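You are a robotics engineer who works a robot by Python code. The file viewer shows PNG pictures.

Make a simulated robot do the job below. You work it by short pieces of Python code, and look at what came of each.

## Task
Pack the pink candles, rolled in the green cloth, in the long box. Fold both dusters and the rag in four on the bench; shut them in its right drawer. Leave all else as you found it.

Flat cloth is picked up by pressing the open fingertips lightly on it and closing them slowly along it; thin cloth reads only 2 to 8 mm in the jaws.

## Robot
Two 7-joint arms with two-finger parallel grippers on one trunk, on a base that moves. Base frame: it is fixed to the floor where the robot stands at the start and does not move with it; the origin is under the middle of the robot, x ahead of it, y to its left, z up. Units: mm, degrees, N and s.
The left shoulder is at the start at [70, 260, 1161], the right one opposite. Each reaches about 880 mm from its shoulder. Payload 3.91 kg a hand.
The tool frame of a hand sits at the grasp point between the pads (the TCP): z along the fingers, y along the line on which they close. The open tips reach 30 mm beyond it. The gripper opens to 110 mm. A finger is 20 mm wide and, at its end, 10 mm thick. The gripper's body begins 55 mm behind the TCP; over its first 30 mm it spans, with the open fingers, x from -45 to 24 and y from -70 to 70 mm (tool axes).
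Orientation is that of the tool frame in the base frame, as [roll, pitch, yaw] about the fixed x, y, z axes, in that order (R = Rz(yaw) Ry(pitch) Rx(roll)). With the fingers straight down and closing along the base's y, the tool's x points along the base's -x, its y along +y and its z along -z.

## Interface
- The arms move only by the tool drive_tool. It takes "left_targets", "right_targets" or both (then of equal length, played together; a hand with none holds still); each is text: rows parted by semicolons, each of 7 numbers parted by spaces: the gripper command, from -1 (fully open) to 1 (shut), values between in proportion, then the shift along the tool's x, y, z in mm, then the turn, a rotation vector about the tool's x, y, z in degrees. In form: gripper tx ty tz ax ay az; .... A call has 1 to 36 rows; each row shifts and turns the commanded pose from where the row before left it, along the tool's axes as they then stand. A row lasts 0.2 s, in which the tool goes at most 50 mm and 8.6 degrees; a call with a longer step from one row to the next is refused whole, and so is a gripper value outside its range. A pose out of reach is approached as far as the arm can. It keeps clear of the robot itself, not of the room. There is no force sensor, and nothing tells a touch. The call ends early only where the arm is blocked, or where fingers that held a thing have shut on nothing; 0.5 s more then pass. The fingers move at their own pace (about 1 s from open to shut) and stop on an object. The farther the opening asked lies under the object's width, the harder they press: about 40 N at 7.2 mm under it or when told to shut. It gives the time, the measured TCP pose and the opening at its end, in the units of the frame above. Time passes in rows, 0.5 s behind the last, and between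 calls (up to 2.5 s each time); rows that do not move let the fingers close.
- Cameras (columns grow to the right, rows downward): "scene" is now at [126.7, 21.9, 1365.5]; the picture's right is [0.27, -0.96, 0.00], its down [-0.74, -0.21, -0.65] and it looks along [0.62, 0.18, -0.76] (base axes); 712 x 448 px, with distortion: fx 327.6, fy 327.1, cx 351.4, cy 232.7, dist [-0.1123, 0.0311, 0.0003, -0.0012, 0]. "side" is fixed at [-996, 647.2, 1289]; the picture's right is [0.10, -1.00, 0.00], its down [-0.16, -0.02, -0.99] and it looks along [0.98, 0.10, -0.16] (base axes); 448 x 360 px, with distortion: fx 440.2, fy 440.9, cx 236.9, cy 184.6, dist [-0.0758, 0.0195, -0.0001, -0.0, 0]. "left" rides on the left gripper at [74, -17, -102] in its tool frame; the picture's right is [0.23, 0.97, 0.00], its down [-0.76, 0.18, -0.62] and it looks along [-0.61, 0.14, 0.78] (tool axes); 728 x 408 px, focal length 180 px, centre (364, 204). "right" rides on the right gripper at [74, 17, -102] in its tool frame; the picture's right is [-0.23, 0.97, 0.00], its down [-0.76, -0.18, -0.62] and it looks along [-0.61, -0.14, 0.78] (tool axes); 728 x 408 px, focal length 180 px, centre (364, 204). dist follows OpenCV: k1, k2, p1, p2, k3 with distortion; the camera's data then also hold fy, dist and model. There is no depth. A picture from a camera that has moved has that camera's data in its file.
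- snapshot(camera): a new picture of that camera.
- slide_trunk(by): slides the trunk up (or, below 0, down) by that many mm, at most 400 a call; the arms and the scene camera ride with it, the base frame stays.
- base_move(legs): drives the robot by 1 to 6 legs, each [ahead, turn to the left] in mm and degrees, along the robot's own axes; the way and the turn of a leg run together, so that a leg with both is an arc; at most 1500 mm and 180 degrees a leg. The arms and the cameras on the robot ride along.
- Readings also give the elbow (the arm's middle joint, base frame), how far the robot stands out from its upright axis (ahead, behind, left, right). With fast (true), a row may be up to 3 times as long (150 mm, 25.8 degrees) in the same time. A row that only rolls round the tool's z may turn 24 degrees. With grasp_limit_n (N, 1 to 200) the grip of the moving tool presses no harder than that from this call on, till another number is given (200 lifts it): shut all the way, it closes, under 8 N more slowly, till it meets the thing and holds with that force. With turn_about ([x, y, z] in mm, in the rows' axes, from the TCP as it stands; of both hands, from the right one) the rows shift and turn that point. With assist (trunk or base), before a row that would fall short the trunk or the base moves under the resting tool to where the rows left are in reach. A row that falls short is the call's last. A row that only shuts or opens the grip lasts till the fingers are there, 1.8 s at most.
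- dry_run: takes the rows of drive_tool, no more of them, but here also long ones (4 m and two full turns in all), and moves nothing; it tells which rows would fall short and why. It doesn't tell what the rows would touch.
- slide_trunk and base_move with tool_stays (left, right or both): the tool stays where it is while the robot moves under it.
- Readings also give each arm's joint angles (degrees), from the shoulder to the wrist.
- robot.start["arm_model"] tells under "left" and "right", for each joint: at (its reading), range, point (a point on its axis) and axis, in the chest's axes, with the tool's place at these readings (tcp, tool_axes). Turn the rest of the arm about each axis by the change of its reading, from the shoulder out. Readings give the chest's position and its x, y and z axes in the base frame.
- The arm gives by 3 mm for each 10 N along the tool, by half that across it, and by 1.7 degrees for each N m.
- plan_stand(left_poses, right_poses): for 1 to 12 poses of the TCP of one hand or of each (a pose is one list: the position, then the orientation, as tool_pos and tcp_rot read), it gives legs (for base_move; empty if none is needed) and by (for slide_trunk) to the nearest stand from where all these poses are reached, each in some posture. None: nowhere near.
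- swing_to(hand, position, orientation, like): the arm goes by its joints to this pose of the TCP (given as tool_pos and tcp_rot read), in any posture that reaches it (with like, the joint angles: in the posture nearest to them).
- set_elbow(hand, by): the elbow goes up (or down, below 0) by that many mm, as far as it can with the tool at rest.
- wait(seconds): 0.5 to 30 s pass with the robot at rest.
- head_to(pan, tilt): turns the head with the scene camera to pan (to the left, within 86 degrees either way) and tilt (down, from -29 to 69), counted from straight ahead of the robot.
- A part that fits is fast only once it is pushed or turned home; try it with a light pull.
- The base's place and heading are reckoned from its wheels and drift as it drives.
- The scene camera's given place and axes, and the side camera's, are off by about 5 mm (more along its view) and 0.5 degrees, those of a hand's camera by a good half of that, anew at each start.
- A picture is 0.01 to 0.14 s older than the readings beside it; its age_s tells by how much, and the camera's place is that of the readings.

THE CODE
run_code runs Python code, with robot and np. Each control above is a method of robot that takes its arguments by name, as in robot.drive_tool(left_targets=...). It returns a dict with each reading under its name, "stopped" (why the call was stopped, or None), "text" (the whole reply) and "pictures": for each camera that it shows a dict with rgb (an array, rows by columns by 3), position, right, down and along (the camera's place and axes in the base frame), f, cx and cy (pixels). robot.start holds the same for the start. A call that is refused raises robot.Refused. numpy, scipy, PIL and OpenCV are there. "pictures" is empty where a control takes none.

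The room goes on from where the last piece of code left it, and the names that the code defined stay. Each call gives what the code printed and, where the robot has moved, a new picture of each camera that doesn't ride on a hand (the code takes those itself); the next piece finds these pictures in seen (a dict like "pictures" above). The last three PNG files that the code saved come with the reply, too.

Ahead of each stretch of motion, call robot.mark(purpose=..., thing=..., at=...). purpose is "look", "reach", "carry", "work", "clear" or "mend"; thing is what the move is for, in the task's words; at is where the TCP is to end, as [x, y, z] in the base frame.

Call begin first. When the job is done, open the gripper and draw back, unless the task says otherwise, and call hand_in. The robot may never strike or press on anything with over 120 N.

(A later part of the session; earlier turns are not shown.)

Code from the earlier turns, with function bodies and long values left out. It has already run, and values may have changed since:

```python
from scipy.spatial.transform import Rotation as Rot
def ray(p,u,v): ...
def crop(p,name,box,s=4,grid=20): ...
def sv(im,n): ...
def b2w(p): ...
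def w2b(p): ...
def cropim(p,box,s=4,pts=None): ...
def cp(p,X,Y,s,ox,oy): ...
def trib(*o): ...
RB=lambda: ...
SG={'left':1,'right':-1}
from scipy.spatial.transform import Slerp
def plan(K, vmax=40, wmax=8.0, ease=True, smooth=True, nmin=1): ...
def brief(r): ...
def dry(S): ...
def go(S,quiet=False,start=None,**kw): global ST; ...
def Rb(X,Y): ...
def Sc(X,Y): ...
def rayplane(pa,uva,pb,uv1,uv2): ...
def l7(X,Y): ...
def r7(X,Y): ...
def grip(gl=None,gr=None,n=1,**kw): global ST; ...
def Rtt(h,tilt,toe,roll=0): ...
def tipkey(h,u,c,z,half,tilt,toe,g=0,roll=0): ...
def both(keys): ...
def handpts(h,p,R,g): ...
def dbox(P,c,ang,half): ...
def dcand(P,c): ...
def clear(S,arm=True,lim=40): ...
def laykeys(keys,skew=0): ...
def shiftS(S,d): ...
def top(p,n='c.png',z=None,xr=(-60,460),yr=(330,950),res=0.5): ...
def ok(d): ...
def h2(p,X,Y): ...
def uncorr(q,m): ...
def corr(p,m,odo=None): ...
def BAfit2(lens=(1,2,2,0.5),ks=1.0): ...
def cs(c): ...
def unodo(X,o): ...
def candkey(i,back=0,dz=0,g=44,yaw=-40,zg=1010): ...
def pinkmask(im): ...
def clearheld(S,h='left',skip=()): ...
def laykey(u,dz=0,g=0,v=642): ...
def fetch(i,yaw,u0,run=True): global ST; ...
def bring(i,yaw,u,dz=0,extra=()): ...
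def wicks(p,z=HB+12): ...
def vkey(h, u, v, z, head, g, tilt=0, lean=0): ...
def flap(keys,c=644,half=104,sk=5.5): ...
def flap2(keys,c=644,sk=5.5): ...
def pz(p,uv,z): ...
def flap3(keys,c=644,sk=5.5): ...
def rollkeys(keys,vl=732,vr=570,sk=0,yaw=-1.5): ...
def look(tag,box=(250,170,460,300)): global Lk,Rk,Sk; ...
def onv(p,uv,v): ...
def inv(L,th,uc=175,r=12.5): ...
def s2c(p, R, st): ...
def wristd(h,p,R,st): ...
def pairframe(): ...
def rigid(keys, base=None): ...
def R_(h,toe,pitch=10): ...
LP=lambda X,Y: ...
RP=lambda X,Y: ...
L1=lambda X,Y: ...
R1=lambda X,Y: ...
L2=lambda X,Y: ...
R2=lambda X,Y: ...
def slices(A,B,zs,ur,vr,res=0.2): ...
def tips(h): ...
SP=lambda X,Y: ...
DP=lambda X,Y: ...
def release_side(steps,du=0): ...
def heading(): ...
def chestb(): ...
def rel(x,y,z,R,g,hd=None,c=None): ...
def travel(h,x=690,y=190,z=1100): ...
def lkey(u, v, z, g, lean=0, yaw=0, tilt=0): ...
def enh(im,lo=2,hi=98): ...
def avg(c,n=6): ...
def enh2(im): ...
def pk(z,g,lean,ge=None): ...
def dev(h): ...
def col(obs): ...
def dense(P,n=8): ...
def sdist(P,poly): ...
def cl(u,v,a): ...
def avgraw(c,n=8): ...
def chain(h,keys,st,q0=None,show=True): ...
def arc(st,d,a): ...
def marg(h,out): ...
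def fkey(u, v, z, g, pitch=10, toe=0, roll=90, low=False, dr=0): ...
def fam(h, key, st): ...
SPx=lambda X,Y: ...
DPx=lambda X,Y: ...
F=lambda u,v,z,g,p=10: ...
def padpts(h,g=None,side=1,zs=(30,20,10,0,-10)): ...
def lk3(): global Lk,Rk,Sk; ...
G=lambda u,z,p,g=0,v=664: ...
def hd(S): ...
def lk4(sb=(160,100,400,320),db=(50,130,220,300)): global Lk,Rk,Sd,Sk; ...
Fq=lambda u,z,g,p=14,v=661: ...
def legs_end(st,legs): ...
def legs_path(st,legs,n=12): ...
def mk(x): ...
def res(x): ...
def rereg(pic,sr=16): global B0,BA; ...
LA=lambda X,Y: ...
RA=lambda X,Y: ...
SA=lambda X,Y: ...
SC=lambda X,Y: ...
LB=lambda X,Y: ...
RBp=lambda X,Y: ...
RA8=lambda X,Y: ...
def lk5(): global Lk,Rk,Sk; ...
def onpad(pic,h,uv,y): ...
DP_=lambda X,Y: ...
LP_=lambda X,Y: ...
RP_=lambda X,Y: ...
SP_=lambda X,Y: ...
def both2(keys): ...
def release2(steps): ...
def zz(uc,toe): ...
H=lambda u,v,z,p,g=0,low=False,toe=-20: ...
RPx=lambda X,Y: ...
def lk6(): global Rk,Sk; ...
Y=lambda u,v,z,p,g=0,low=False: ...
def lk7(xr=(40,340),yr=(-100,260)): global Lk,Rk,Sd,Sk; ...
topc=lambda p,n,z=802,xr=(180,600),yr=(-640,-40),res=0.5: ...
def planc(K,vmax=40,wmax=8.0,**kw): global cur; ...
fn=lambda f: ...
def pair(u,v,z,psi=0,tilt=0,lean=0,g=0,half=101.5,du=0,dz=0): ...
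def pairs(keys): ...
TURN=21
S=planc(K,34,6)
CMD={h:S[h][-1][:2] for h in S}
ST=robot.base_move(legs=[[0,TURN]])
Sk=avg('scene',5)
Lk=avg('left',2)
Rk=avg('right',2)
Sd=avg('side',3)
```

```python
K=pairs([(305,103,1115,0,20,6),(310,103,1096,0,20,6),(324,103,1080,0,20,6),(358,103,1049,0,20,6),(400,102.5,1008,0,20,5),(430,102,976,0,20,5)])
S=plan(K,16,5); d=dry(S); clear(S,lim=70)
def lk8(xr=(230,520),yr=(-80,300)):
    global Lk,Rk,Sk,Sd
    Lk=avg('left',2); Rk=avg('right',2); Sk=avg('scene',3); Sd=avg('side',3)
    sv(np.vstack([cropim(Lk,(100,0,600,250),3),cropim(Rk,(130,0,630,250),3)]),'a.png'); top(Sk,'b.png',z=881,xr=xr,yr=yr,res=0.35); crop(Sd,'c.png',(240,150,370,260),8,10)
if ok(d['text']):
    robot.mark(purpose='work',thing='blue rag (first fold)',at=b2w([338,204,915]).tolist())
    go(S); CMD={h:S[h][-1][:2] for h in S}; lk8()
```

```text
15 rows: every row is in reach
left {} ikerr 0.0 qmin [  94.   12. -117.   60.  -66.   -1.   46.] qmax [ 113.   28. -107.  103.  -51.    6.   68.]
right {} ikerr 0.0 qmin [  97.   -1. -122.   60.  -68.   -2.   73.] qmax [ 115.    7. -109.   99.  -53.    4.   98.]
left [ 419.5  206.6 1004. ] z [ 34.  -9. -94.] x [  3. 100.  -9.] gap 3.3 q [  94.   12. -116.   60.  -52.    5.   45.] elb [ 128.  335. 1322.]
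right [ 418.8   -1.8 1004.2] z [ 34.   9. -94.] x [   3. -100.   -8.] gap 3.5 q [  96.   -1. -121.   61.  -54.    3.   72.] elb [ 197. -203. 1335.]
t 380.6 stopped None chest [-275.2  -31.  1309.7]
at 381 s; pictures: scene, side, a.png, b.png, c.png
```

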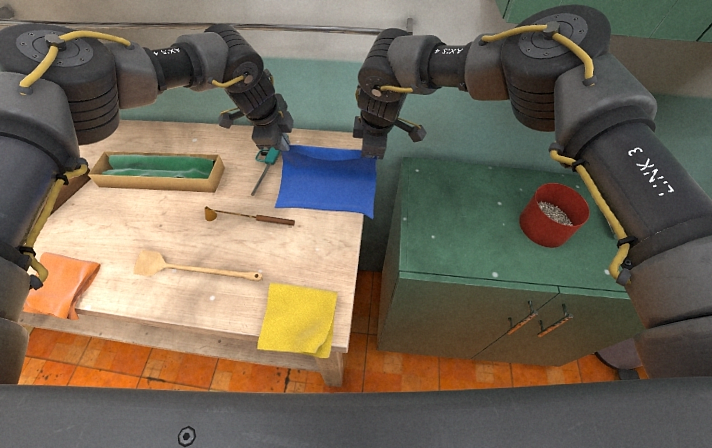

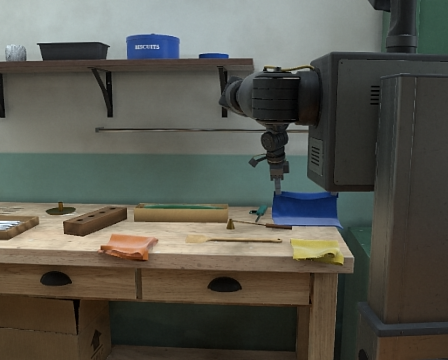

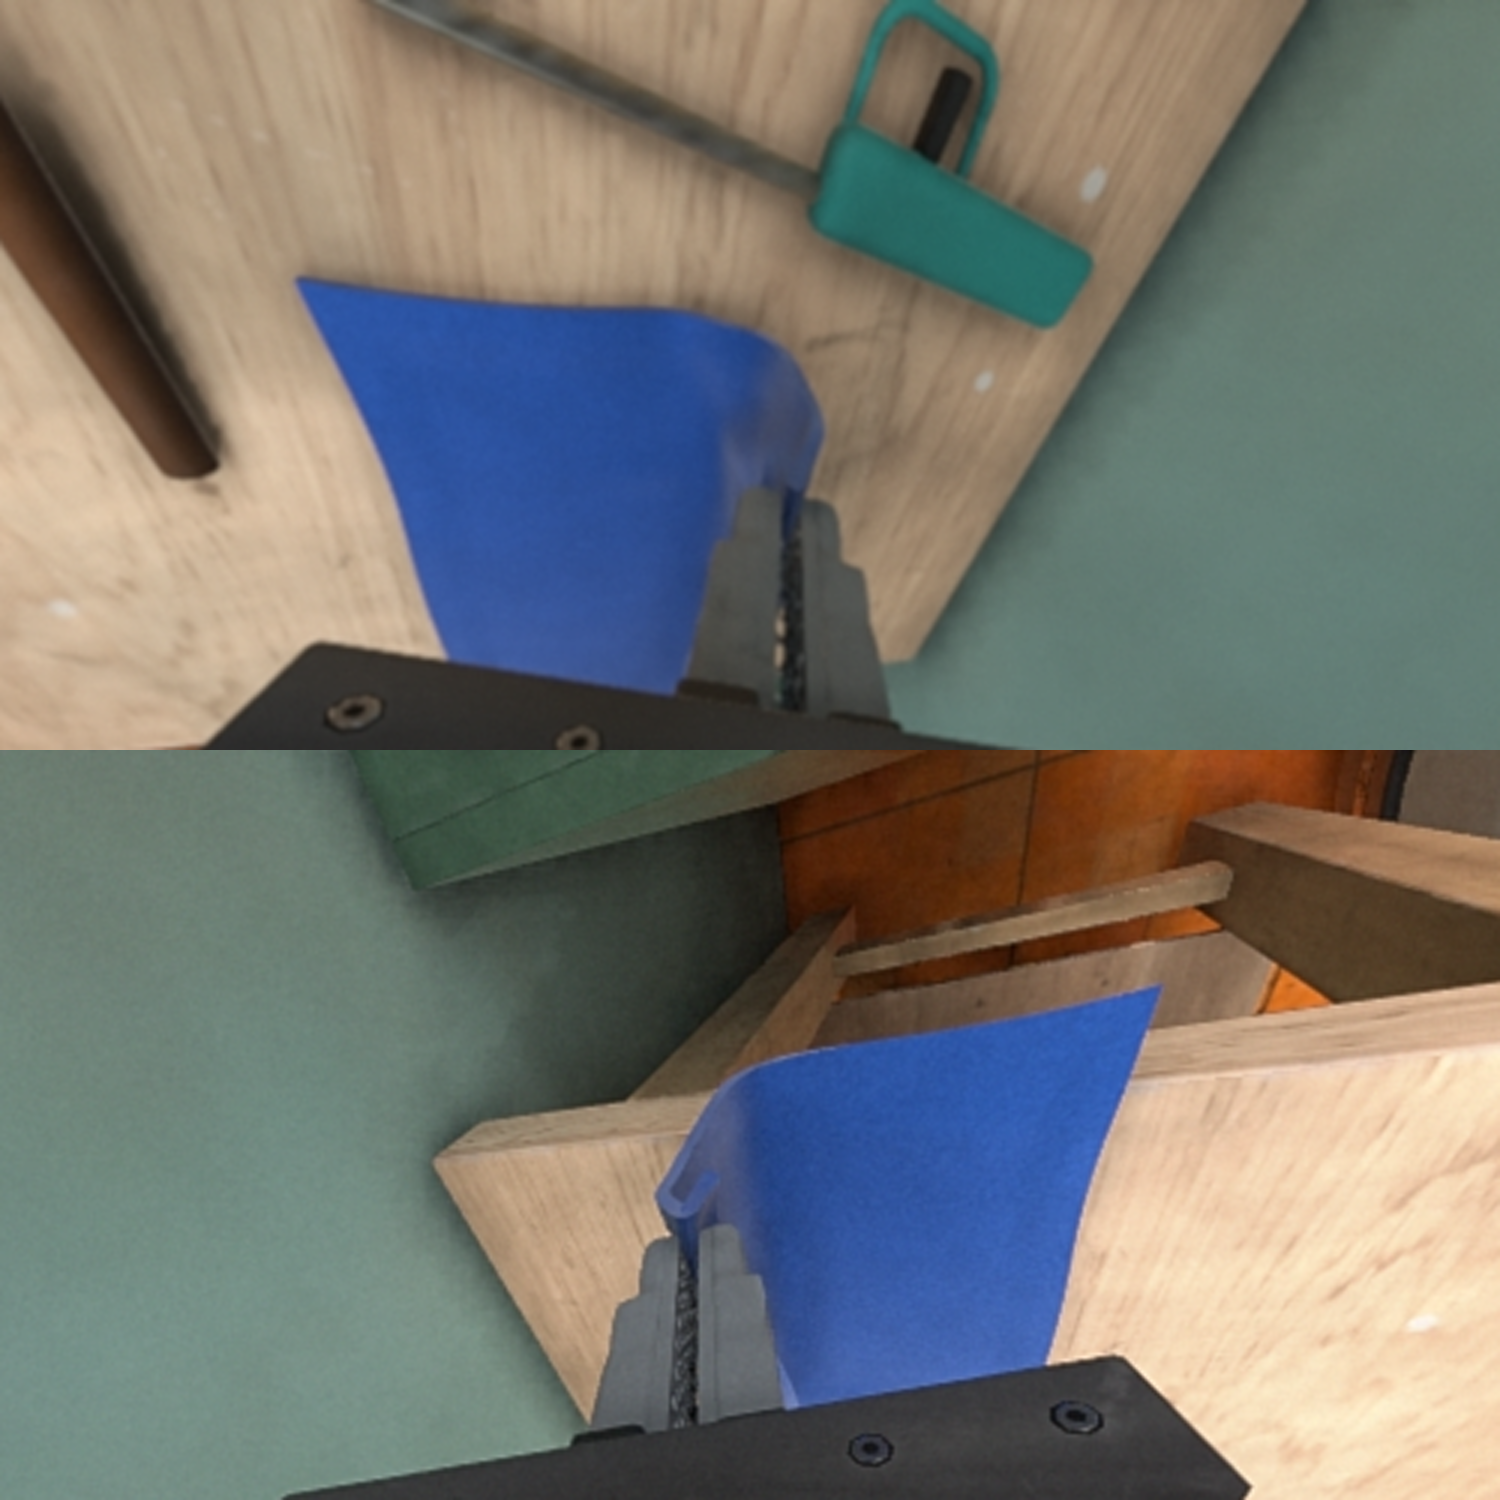

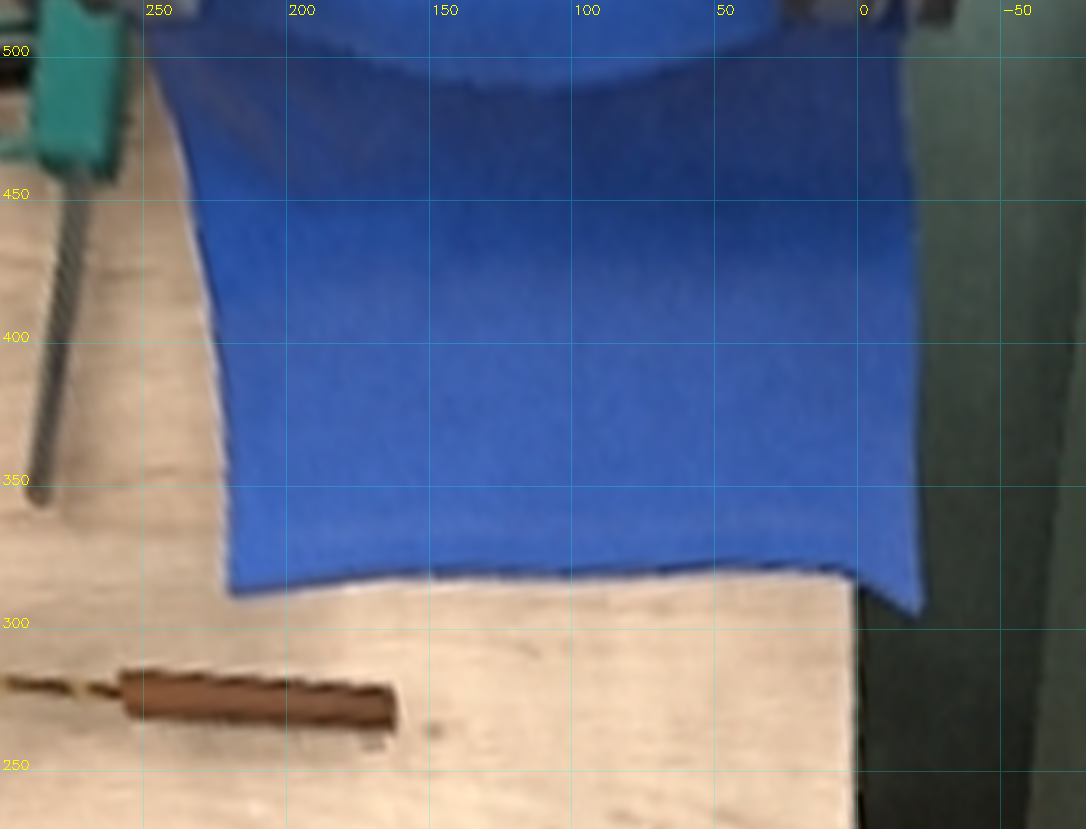

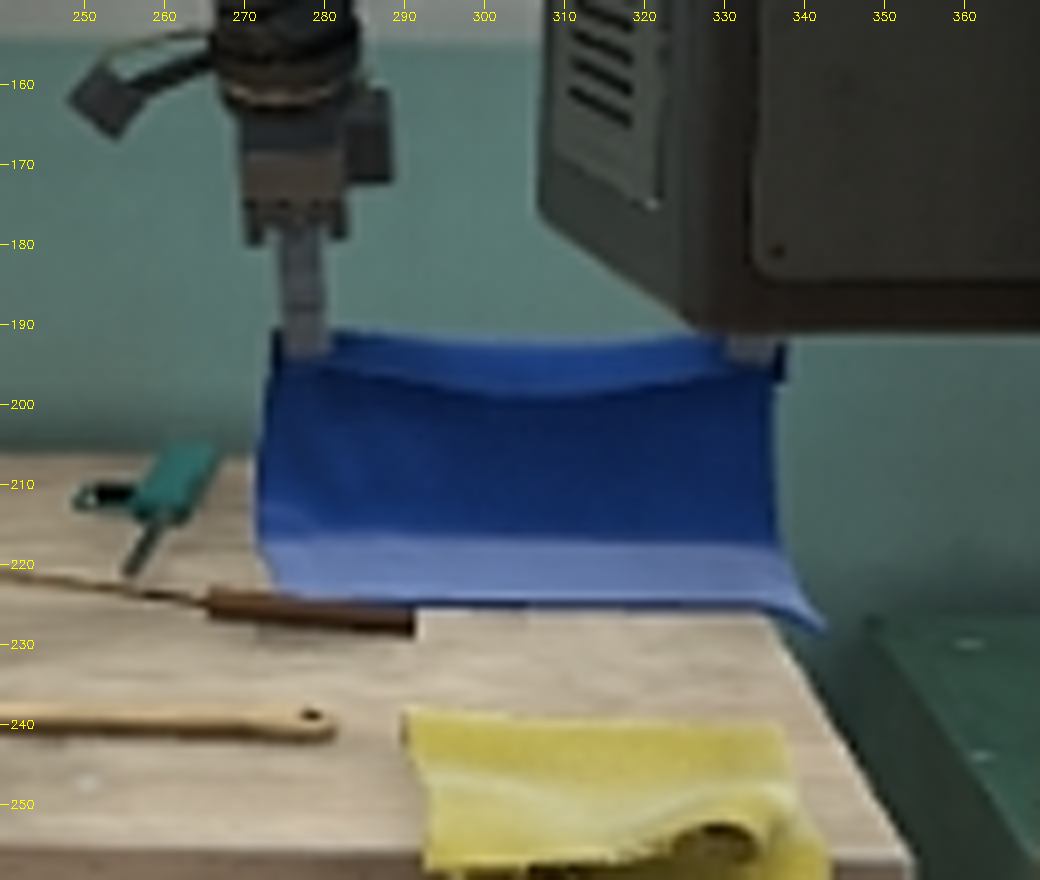

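```python
K=pairs([(405,101.5,965,0,14,4),(375,101,942,0,6,2),(357,100.5,918,0,1,0),(353,100.5,900,0,0,0)])
S=planc(K,16,5); d=dry(S); clear(S,lim=50)
if ok(d['text']):
    go(S,start=CMD); CMD={h:S[h][-1][:2] for h in S}; lk8()
```

```text
8 rows: every row is in reach
left {'bench': (20.1, 7), 'snuffer': (41.2, 7)} ikerr 0.0 qmin [  88.    3. -123.   47.  -64.    6.   43.] qmax [  94.   12. -116.   60.  -53.   20.   46.]
right {'bench': (20.1, 7)} ikerr 0.0 qmin [  88.   -9. -126.   45.  -62.    5.   68.] qmax [  96.   -1. -121.   60.  -55.   23.   73.]
left [352.4 202.6 929.6] z [   1.    0. -100.] x [ -0. 100.   0.] gap 3.3 q [  88.    3. -121.   48.  -64.   18.   42.] elb [ 139.  278. 1279.]
right [352.6  -0.5 930.5] z [  -0.   -0. -100.] x [   0. -100.    0.] gap 3.3 q [  88.   -9. -125.   44.  -63.   22.   67.] elb [ 182. -152. 1279.]
t 383.1 stopped None chest [-275.2  -30.8 1309.8]
at 383 s; pictures: scene, side, a.png, b.png, c.png
```

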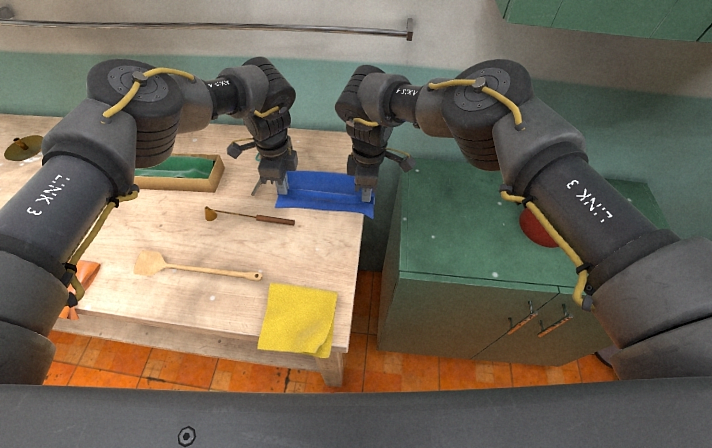

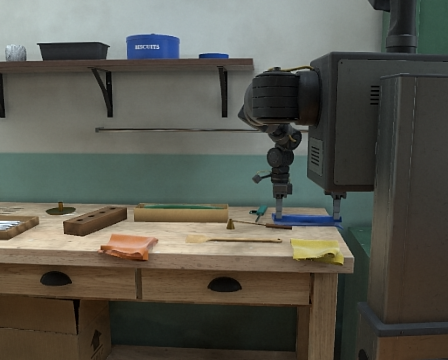

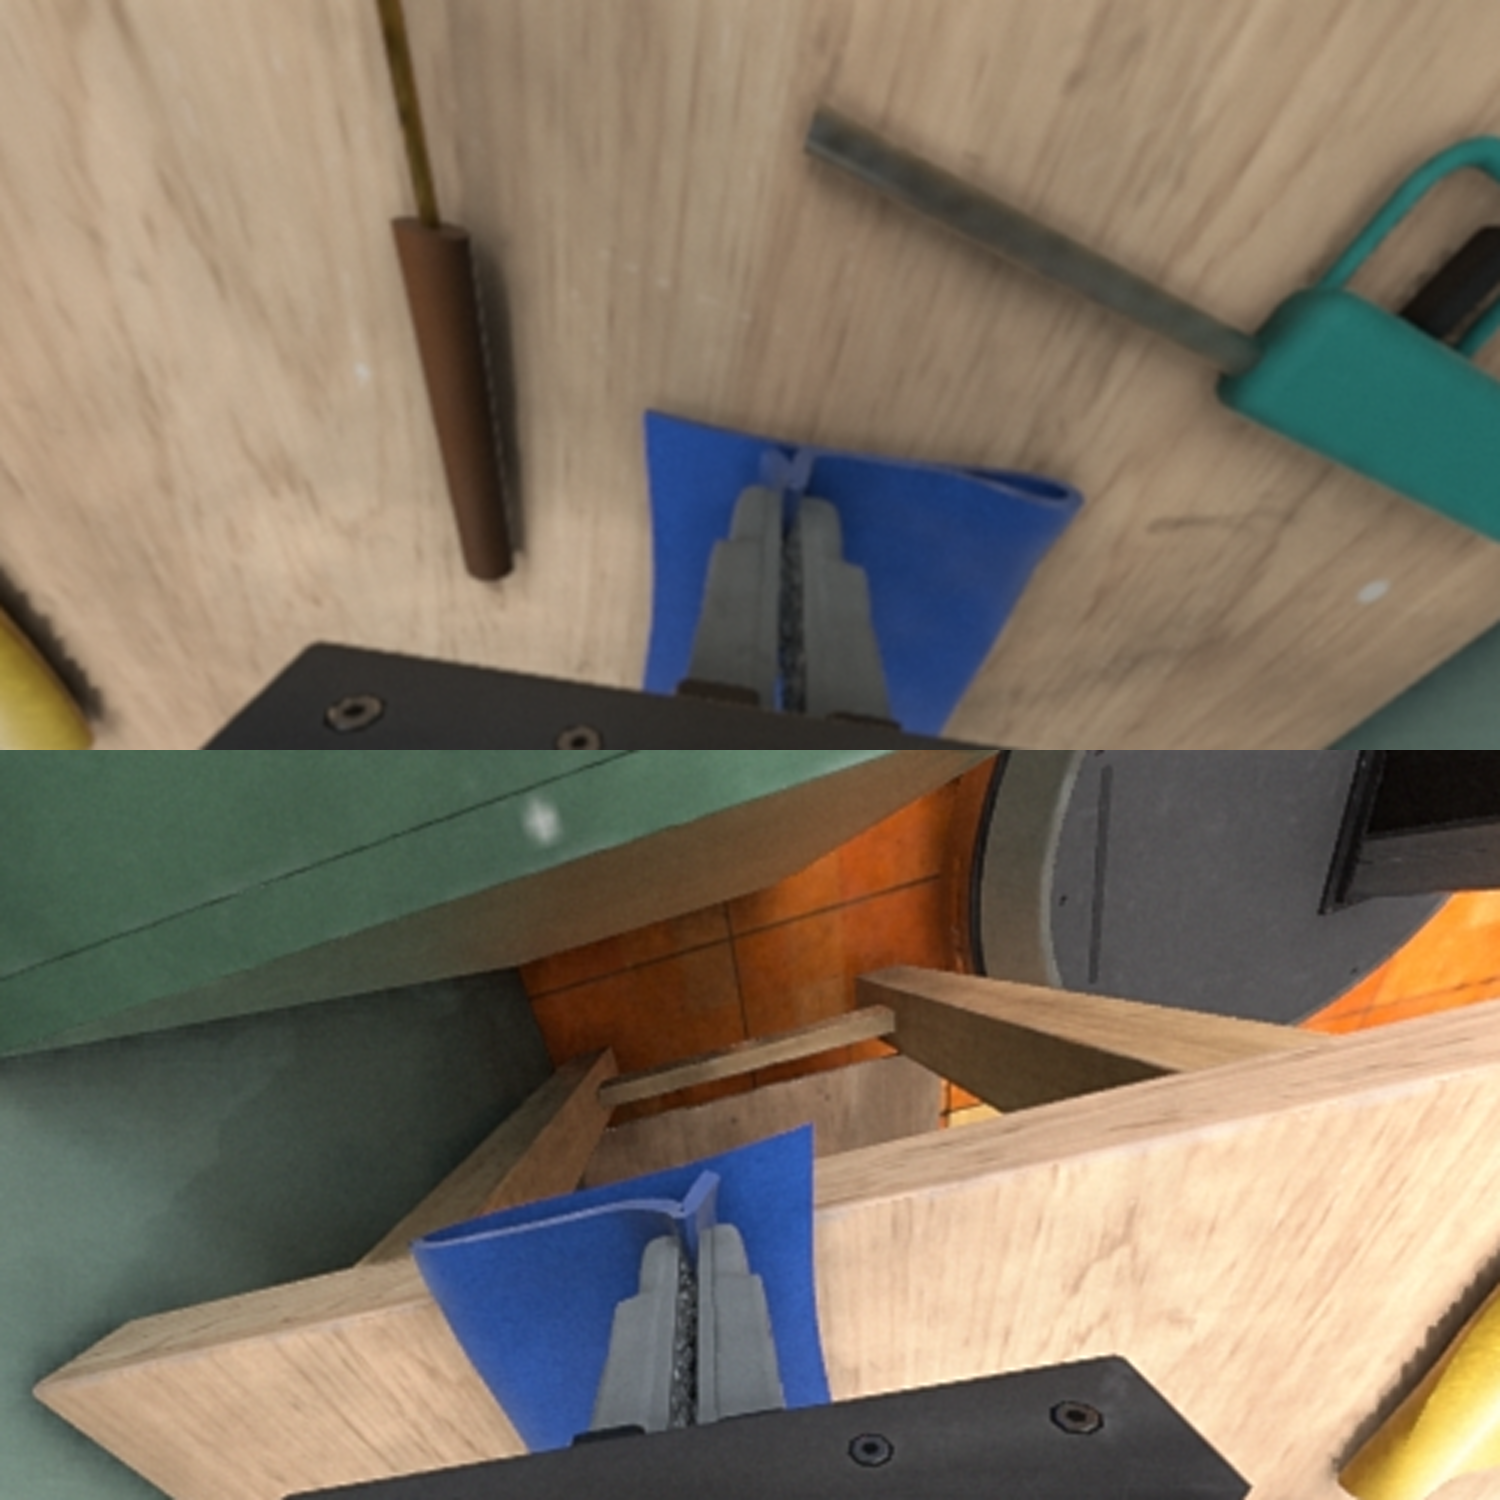

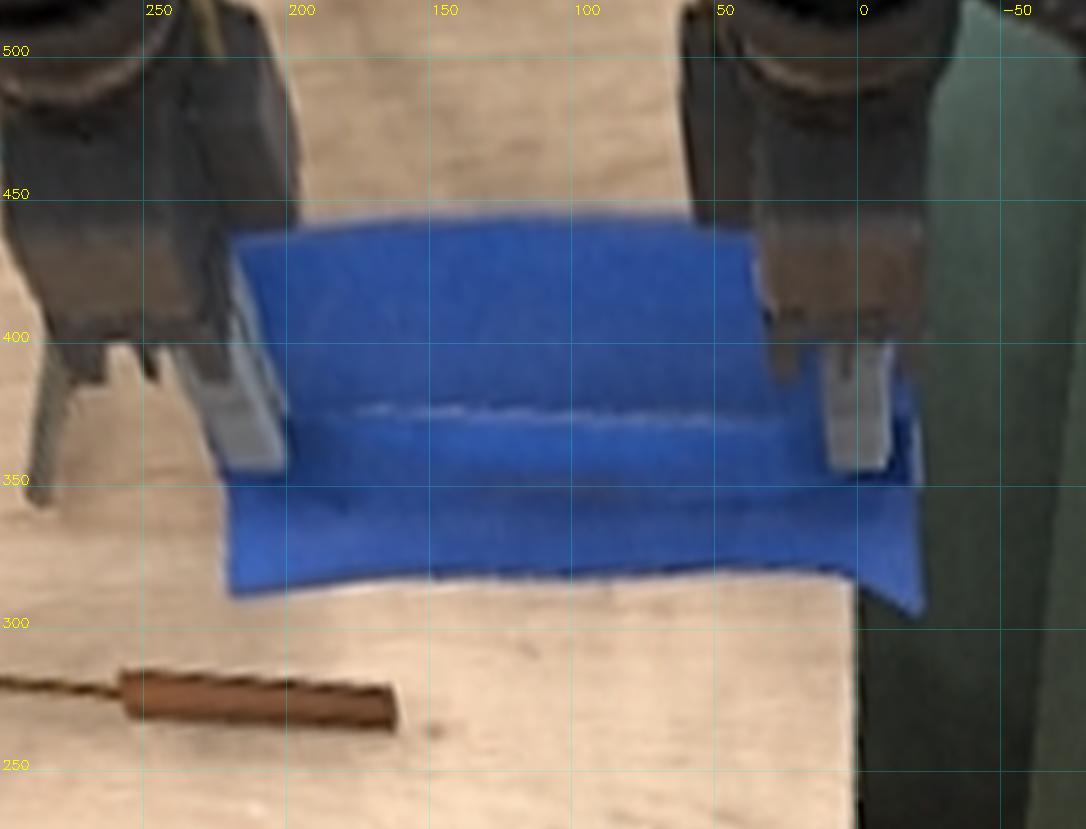

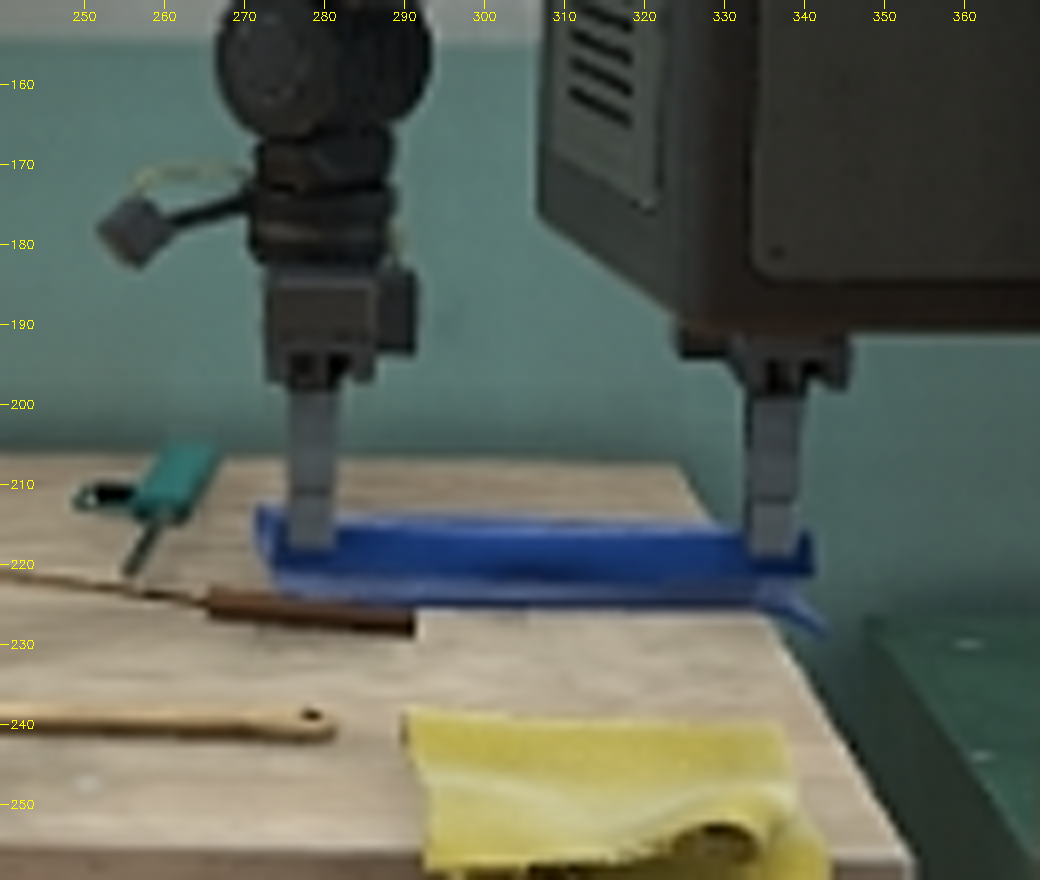

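```python
ks=[(347,100,903,0,0,0,0,102.5),(346,100,899,0,0,0,0,103),(349,100,893,0,0,0,0,103),(352.5,100,887.5,0,0,0,0,103),(355,100,883.5,0,0,0,0,103),(355,100,881.5,0,0,0,0,103)]
S=pairs(ks); d=dry(S)
def lk9():
    global Lk,Rk,Sk,Sd
    Lk=avg('left',2); Rk=avg('right',2); Sk=avg('scene',4); Sd=avg('side',4)
    sv(np.vstack([cropim(Lk,(260,100,500,240),5),cropim(Rk,(230,100,470,240),5)]),'a.png'); top(Sk,'b.png',z=882,xr=(260,480),yr=(-60,260),res=0.28); crop(Sd,'c.png',(260,195,355,240),12,10)
if ok(d['text']):
    go(S,start=CMD); CMD={h:S[h][-1][:2] for h in S}; dev('left'); dev('right'); lk9()
```

```text
6 rows: every row is in reach
left [353.4 202.8 915.8] z [  -0.   -0. -100.] x [ -0. 100.   0.] gap 3.3 q [  86.    2. -123.   43.  -63.   20.   40.] elb [ 138.  267. 1265.]
right [353.5  -2.  915.8] z [  -0.    0. -100.] x [   0. -100.   -0.] gap 3.3 q [  86.  -10. -128.   42.  -60.   24.   67.] elb [ 179. -147. 1268.]
t 384.7 stopped None chest [-277.6  -31.8 1309.8]
left dpos [-1.6 -0.2  4.3] drot(bench axes) [-0.   0.   0.1] tip [353.4 202.8 885.8] gap 3.3
right dpos [-1.5  1.   4.3] drot(bench axes) [0.2 0.  0.1] tip [353.5  -1.9 885.8] gap 3.3
at 385 s; pictures: scene, side, a.png, b.png, c.png
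```

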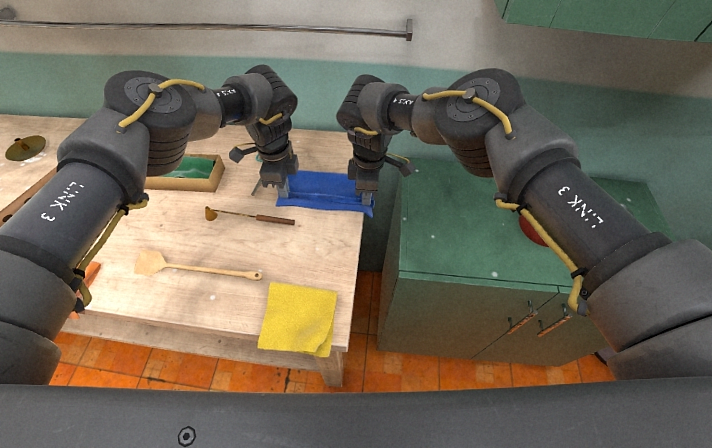

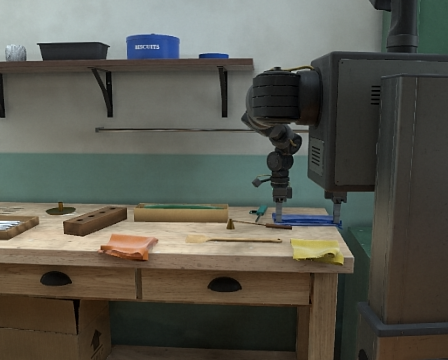

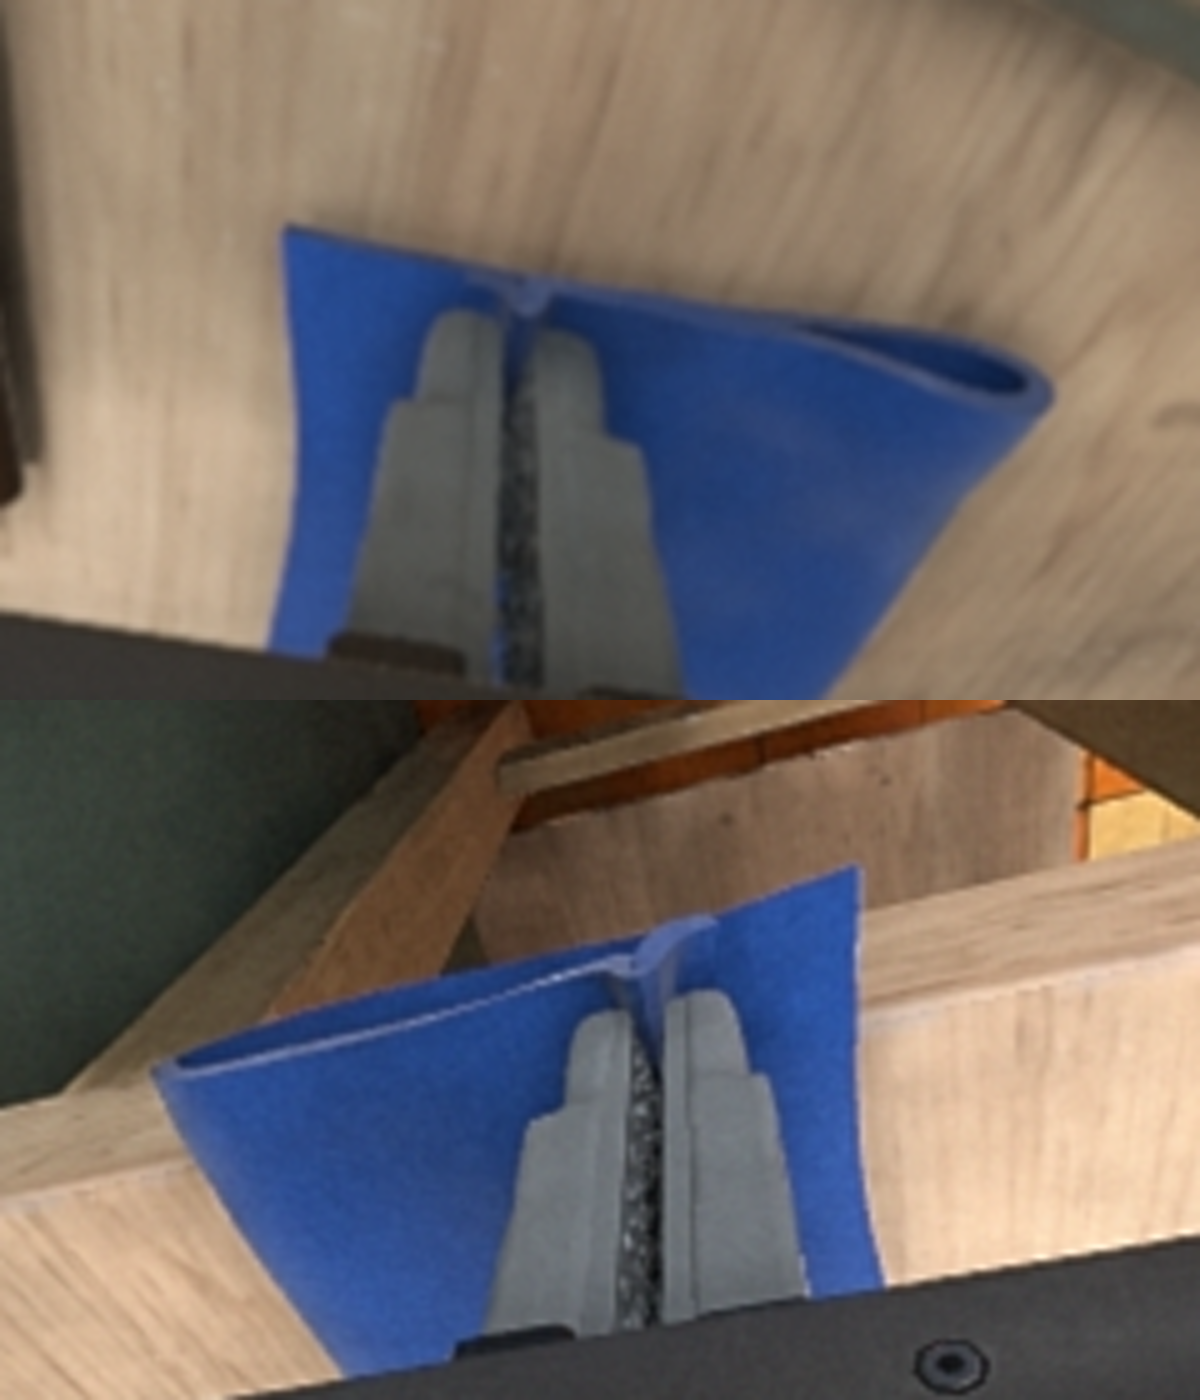

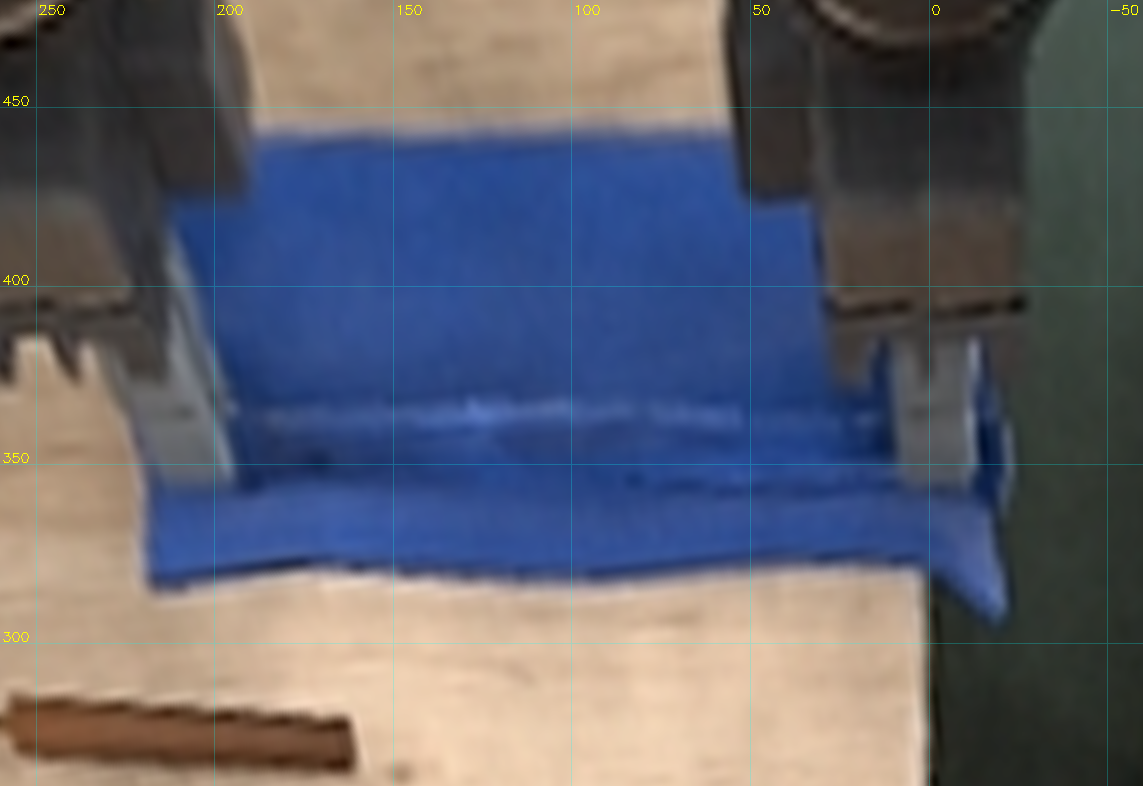

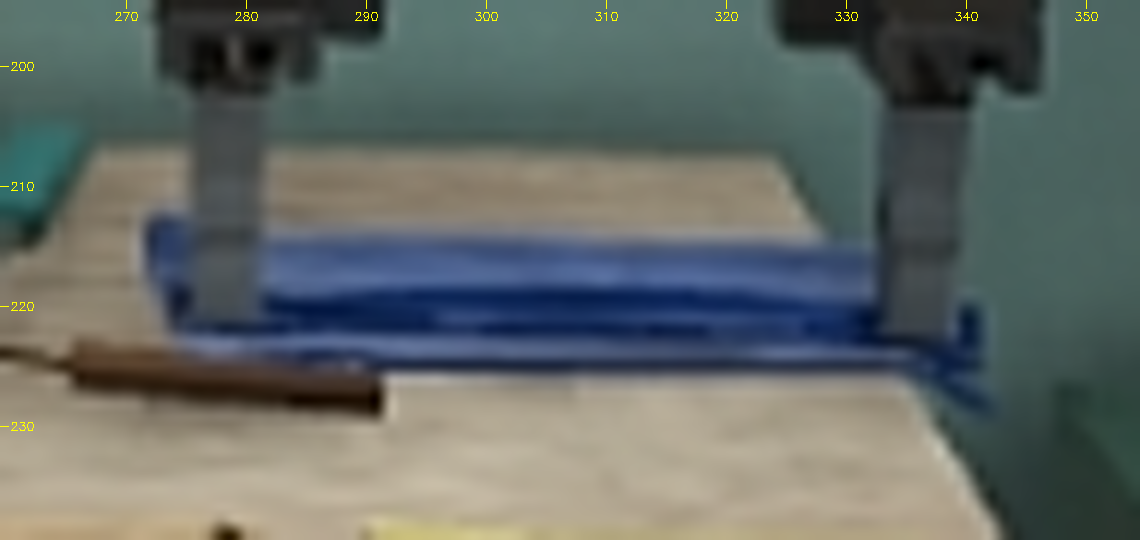

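```python
ks=[(354,100,884,0,0,0,0,103)]+[(354-(g-3.3)/2,100,883.6,0,0,0,g,103) for g in (12,12,16,20,24,28,32,32)]
ks[1]=(352,100,883.8,0,0,0,12,103)
S=pairs(ks); d=dry(S)
if ok(d['text']):
    go(S,start=CMD); CMD={h:S[h][-1][:2] for h in S}; dev('left'); dev('right'); lk9()
```

```text
9 rows: every row is in reach
left [340.1 203.4 915.6] z [   1.   -0. -100.] x [ -0. 100.  -0.] gap 31.9 q [  87.    6. -120.   52.  -63.   15.   44.] elb [ 136.  292. 1272.]
right [339.5  -3.1 915.1] z [   1.    0. -100.] x [   0. -100.   -0.] gap 32.6 q [  88.   -7. -124.   51.  -60.   18.   71.] elb [ 186. -165. 1276.]
t 386.7 stopped None chest [-275.8  -31.5 1309.7]
left dpos [0.5 0.4 2. ] drot(bench axes) [-0.2 -0.3  0.1] tip [340.3 203.3 885.6] gap 31.9
right dpos [-0.1 -0.1  1.5] drot(bench axes) [ 0.2 -0.5  0. ] tip [339.8  -3.  885.1] gap 32.6
at 387 s; pictures: scene, side, a.png, b.png, c.png
```

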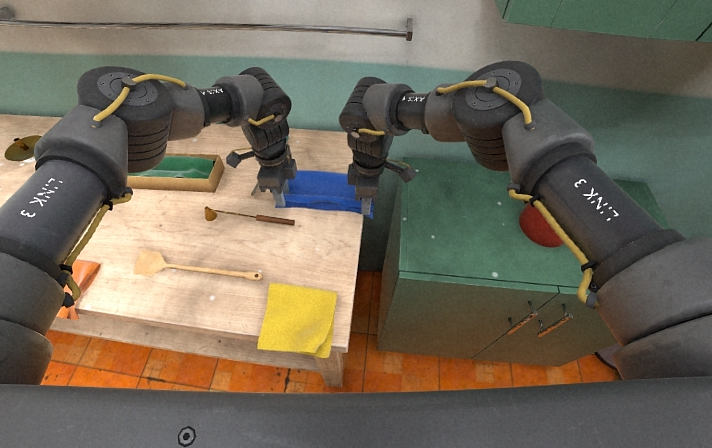

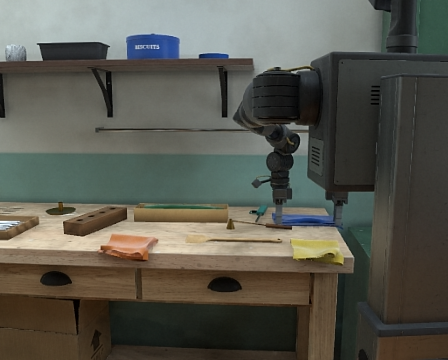

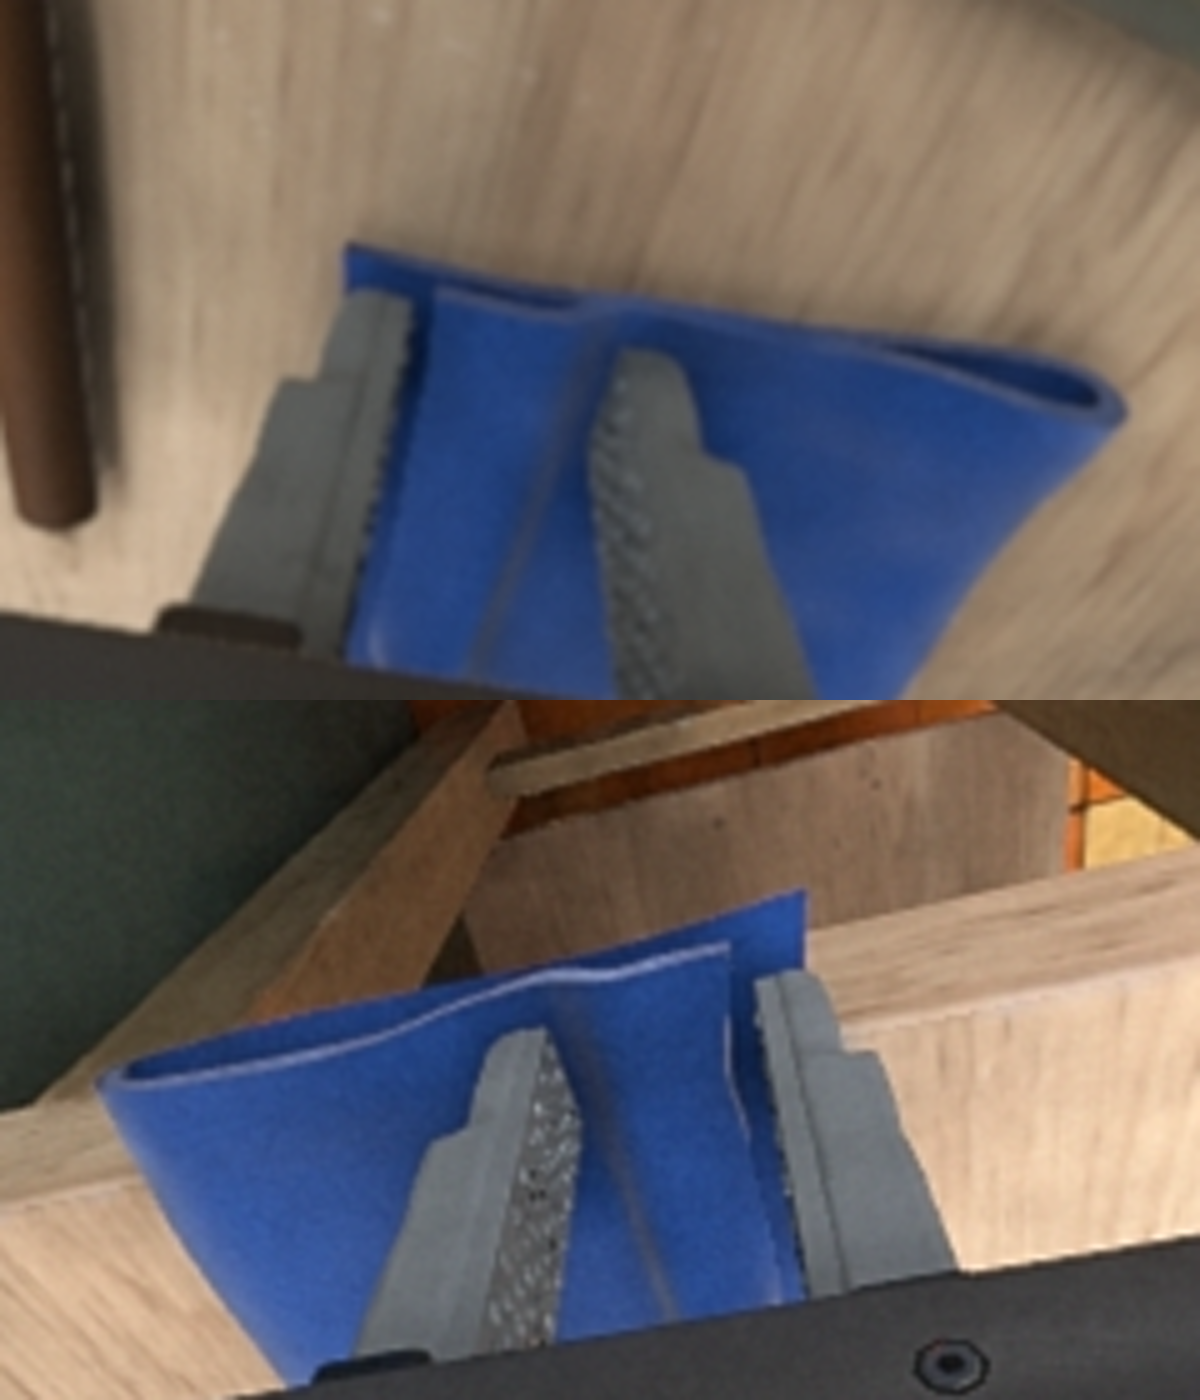

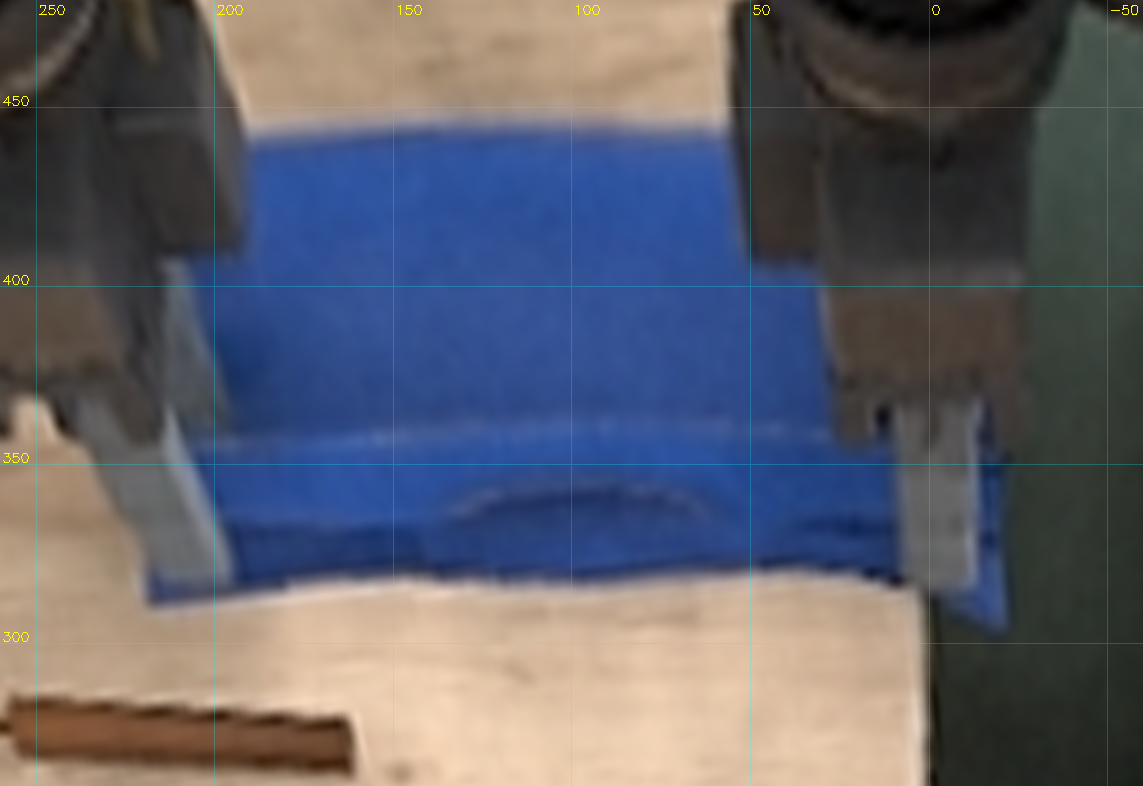

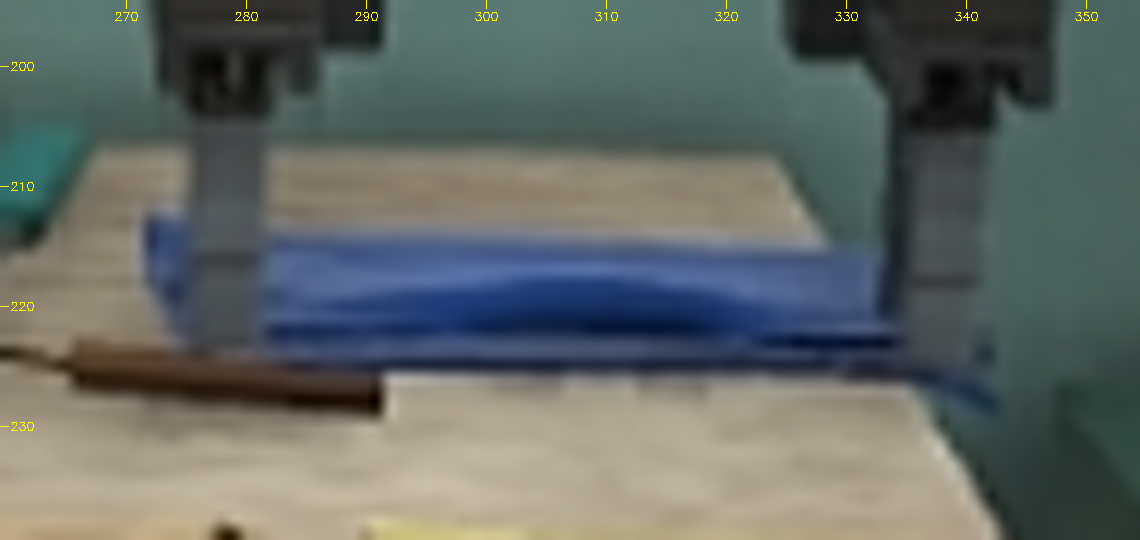

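```python
pr,Rr=CMD['right']; UC=378
kend=H(UC,-42,858,12,42,True,-20)
sl=Slerp([0,1],Rot.from_matrix([Rr,kend[1]])); print(np.degrees(Rot.from_matrix(Rr.T@kend[1]).magnitude()))
def tk(tp,R,g): return (np.array(tp,float)-30*R[:,2],R,g)
KR=[tk([340,-3,900],Rr,32),tk([344,-18,925],sl(0.15).as_matrix(),34),tk([358,-44,925],sl(0.5).as_matrix(),38),tk([372,-50,898],sl(0.82).as_matrix(),42),kend]
KL=[lkey(340,203,900,32,0,90),lkey(332,212,930,36,0,90),lkey(295,260,970,52,0,88),lkey(255,300,985,66,0,85),lkey(235,315,985,70,0,84)]
S=planc({'left':KL,'right':KR},32,8.2); d=dry(S); clear(S,lim=60)
c0=chestb(); st=(c0[0],c0[1],c0[2],heading())
o=chain('right',S['right'],st,show=False)
o=chain('right',[H(UC,-4,849,7,40,True,-13),H(UC,-5,882,3,0,True,-13),Y(330,-58,1030,28),Y(190,-100,1080,48),Y(190,40,1050,54),Y(190,165,990,53),Y(190,5,897,10)],st,q0=o[-1][0]); print(marg('right',o))
```

```text
103.5940023335937
15 rows: every row is in reach
left {'bench': (20.0, 0), 'snuffer': (12.6, 0)} ikerr 0.0 qmin [  88.    6. -119.   53.  -70.    7.   44.] qmax [ 100.   34. -115.   95.  -65.   15.   48.]
right {'bench': (20.0, 0), 'cab': (29.3, 14)} ikerr 0.0 qmin [  61.   -7. -129.   52.  -62.  -21.  -10.] qmax [  94.   32. -120.   97.   41.   20.   72.]
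[378.  -2. 869.] q [  53.   17. -113.   39.   40.   40.   -7.] err 0.0 0.0 elb [ 123. -327. 1078.] wr [ 329. -214.  895.] wr_c [ 577. -255. -415.]
[378.  -5. 882.] q [  51.   17. -109.   37.   41.   44.   -6.] err 0.0 0.0 elb [ 117. -326. 1071.] wr [ 329. -219.  893.] wr_c [ 577. -260. -416.]
[ 330.  -58. 1030.] q [  92.   41. -126.  100.    6.    8.  -16.] err 0.0 0.0 elb [ 152. -474. 1301.] wr [ 281. -247. 1131.] wr_c [ 526. -282. -179.]
[ 190. -100. 1080.] q [ 116.   45. -134.  135.  -17.  -16.   -3.] err 0.0 0.0 elb [ 120. -496. 1415.] wr [ 141. -243. 1239.] wr_c [ 387. -261.  -70.]
[ 190.   40. 1050.] q [ 111.   15. -127.  124.  -23.  -23.   18.] err 0.0 0.0 elb [ 185. -309. 1428.] wr [ 141.  -86. 1223.] wr_c [ 407. -105.  -86.]
[190. 165. 990.] q [ 101.   -4. -124.  104.  -24.  -23.   21.] err 0.0 0.0 elb [ 189. -187. 1365.] wr [ 141.   36. 1161.] wr_c [ 421.   16. -148.]
[190.   5. 897.] q [  60.   33. -129.   97.   40.    5.  -35.] err 0.0 0.0 elb [ 123. -431. 1128.] wr [ 141. -206.  934.] wr_c [ 392. -224. -375.]
(9, np.float64(0.0))
at 387 s; pictures: scene, side
```

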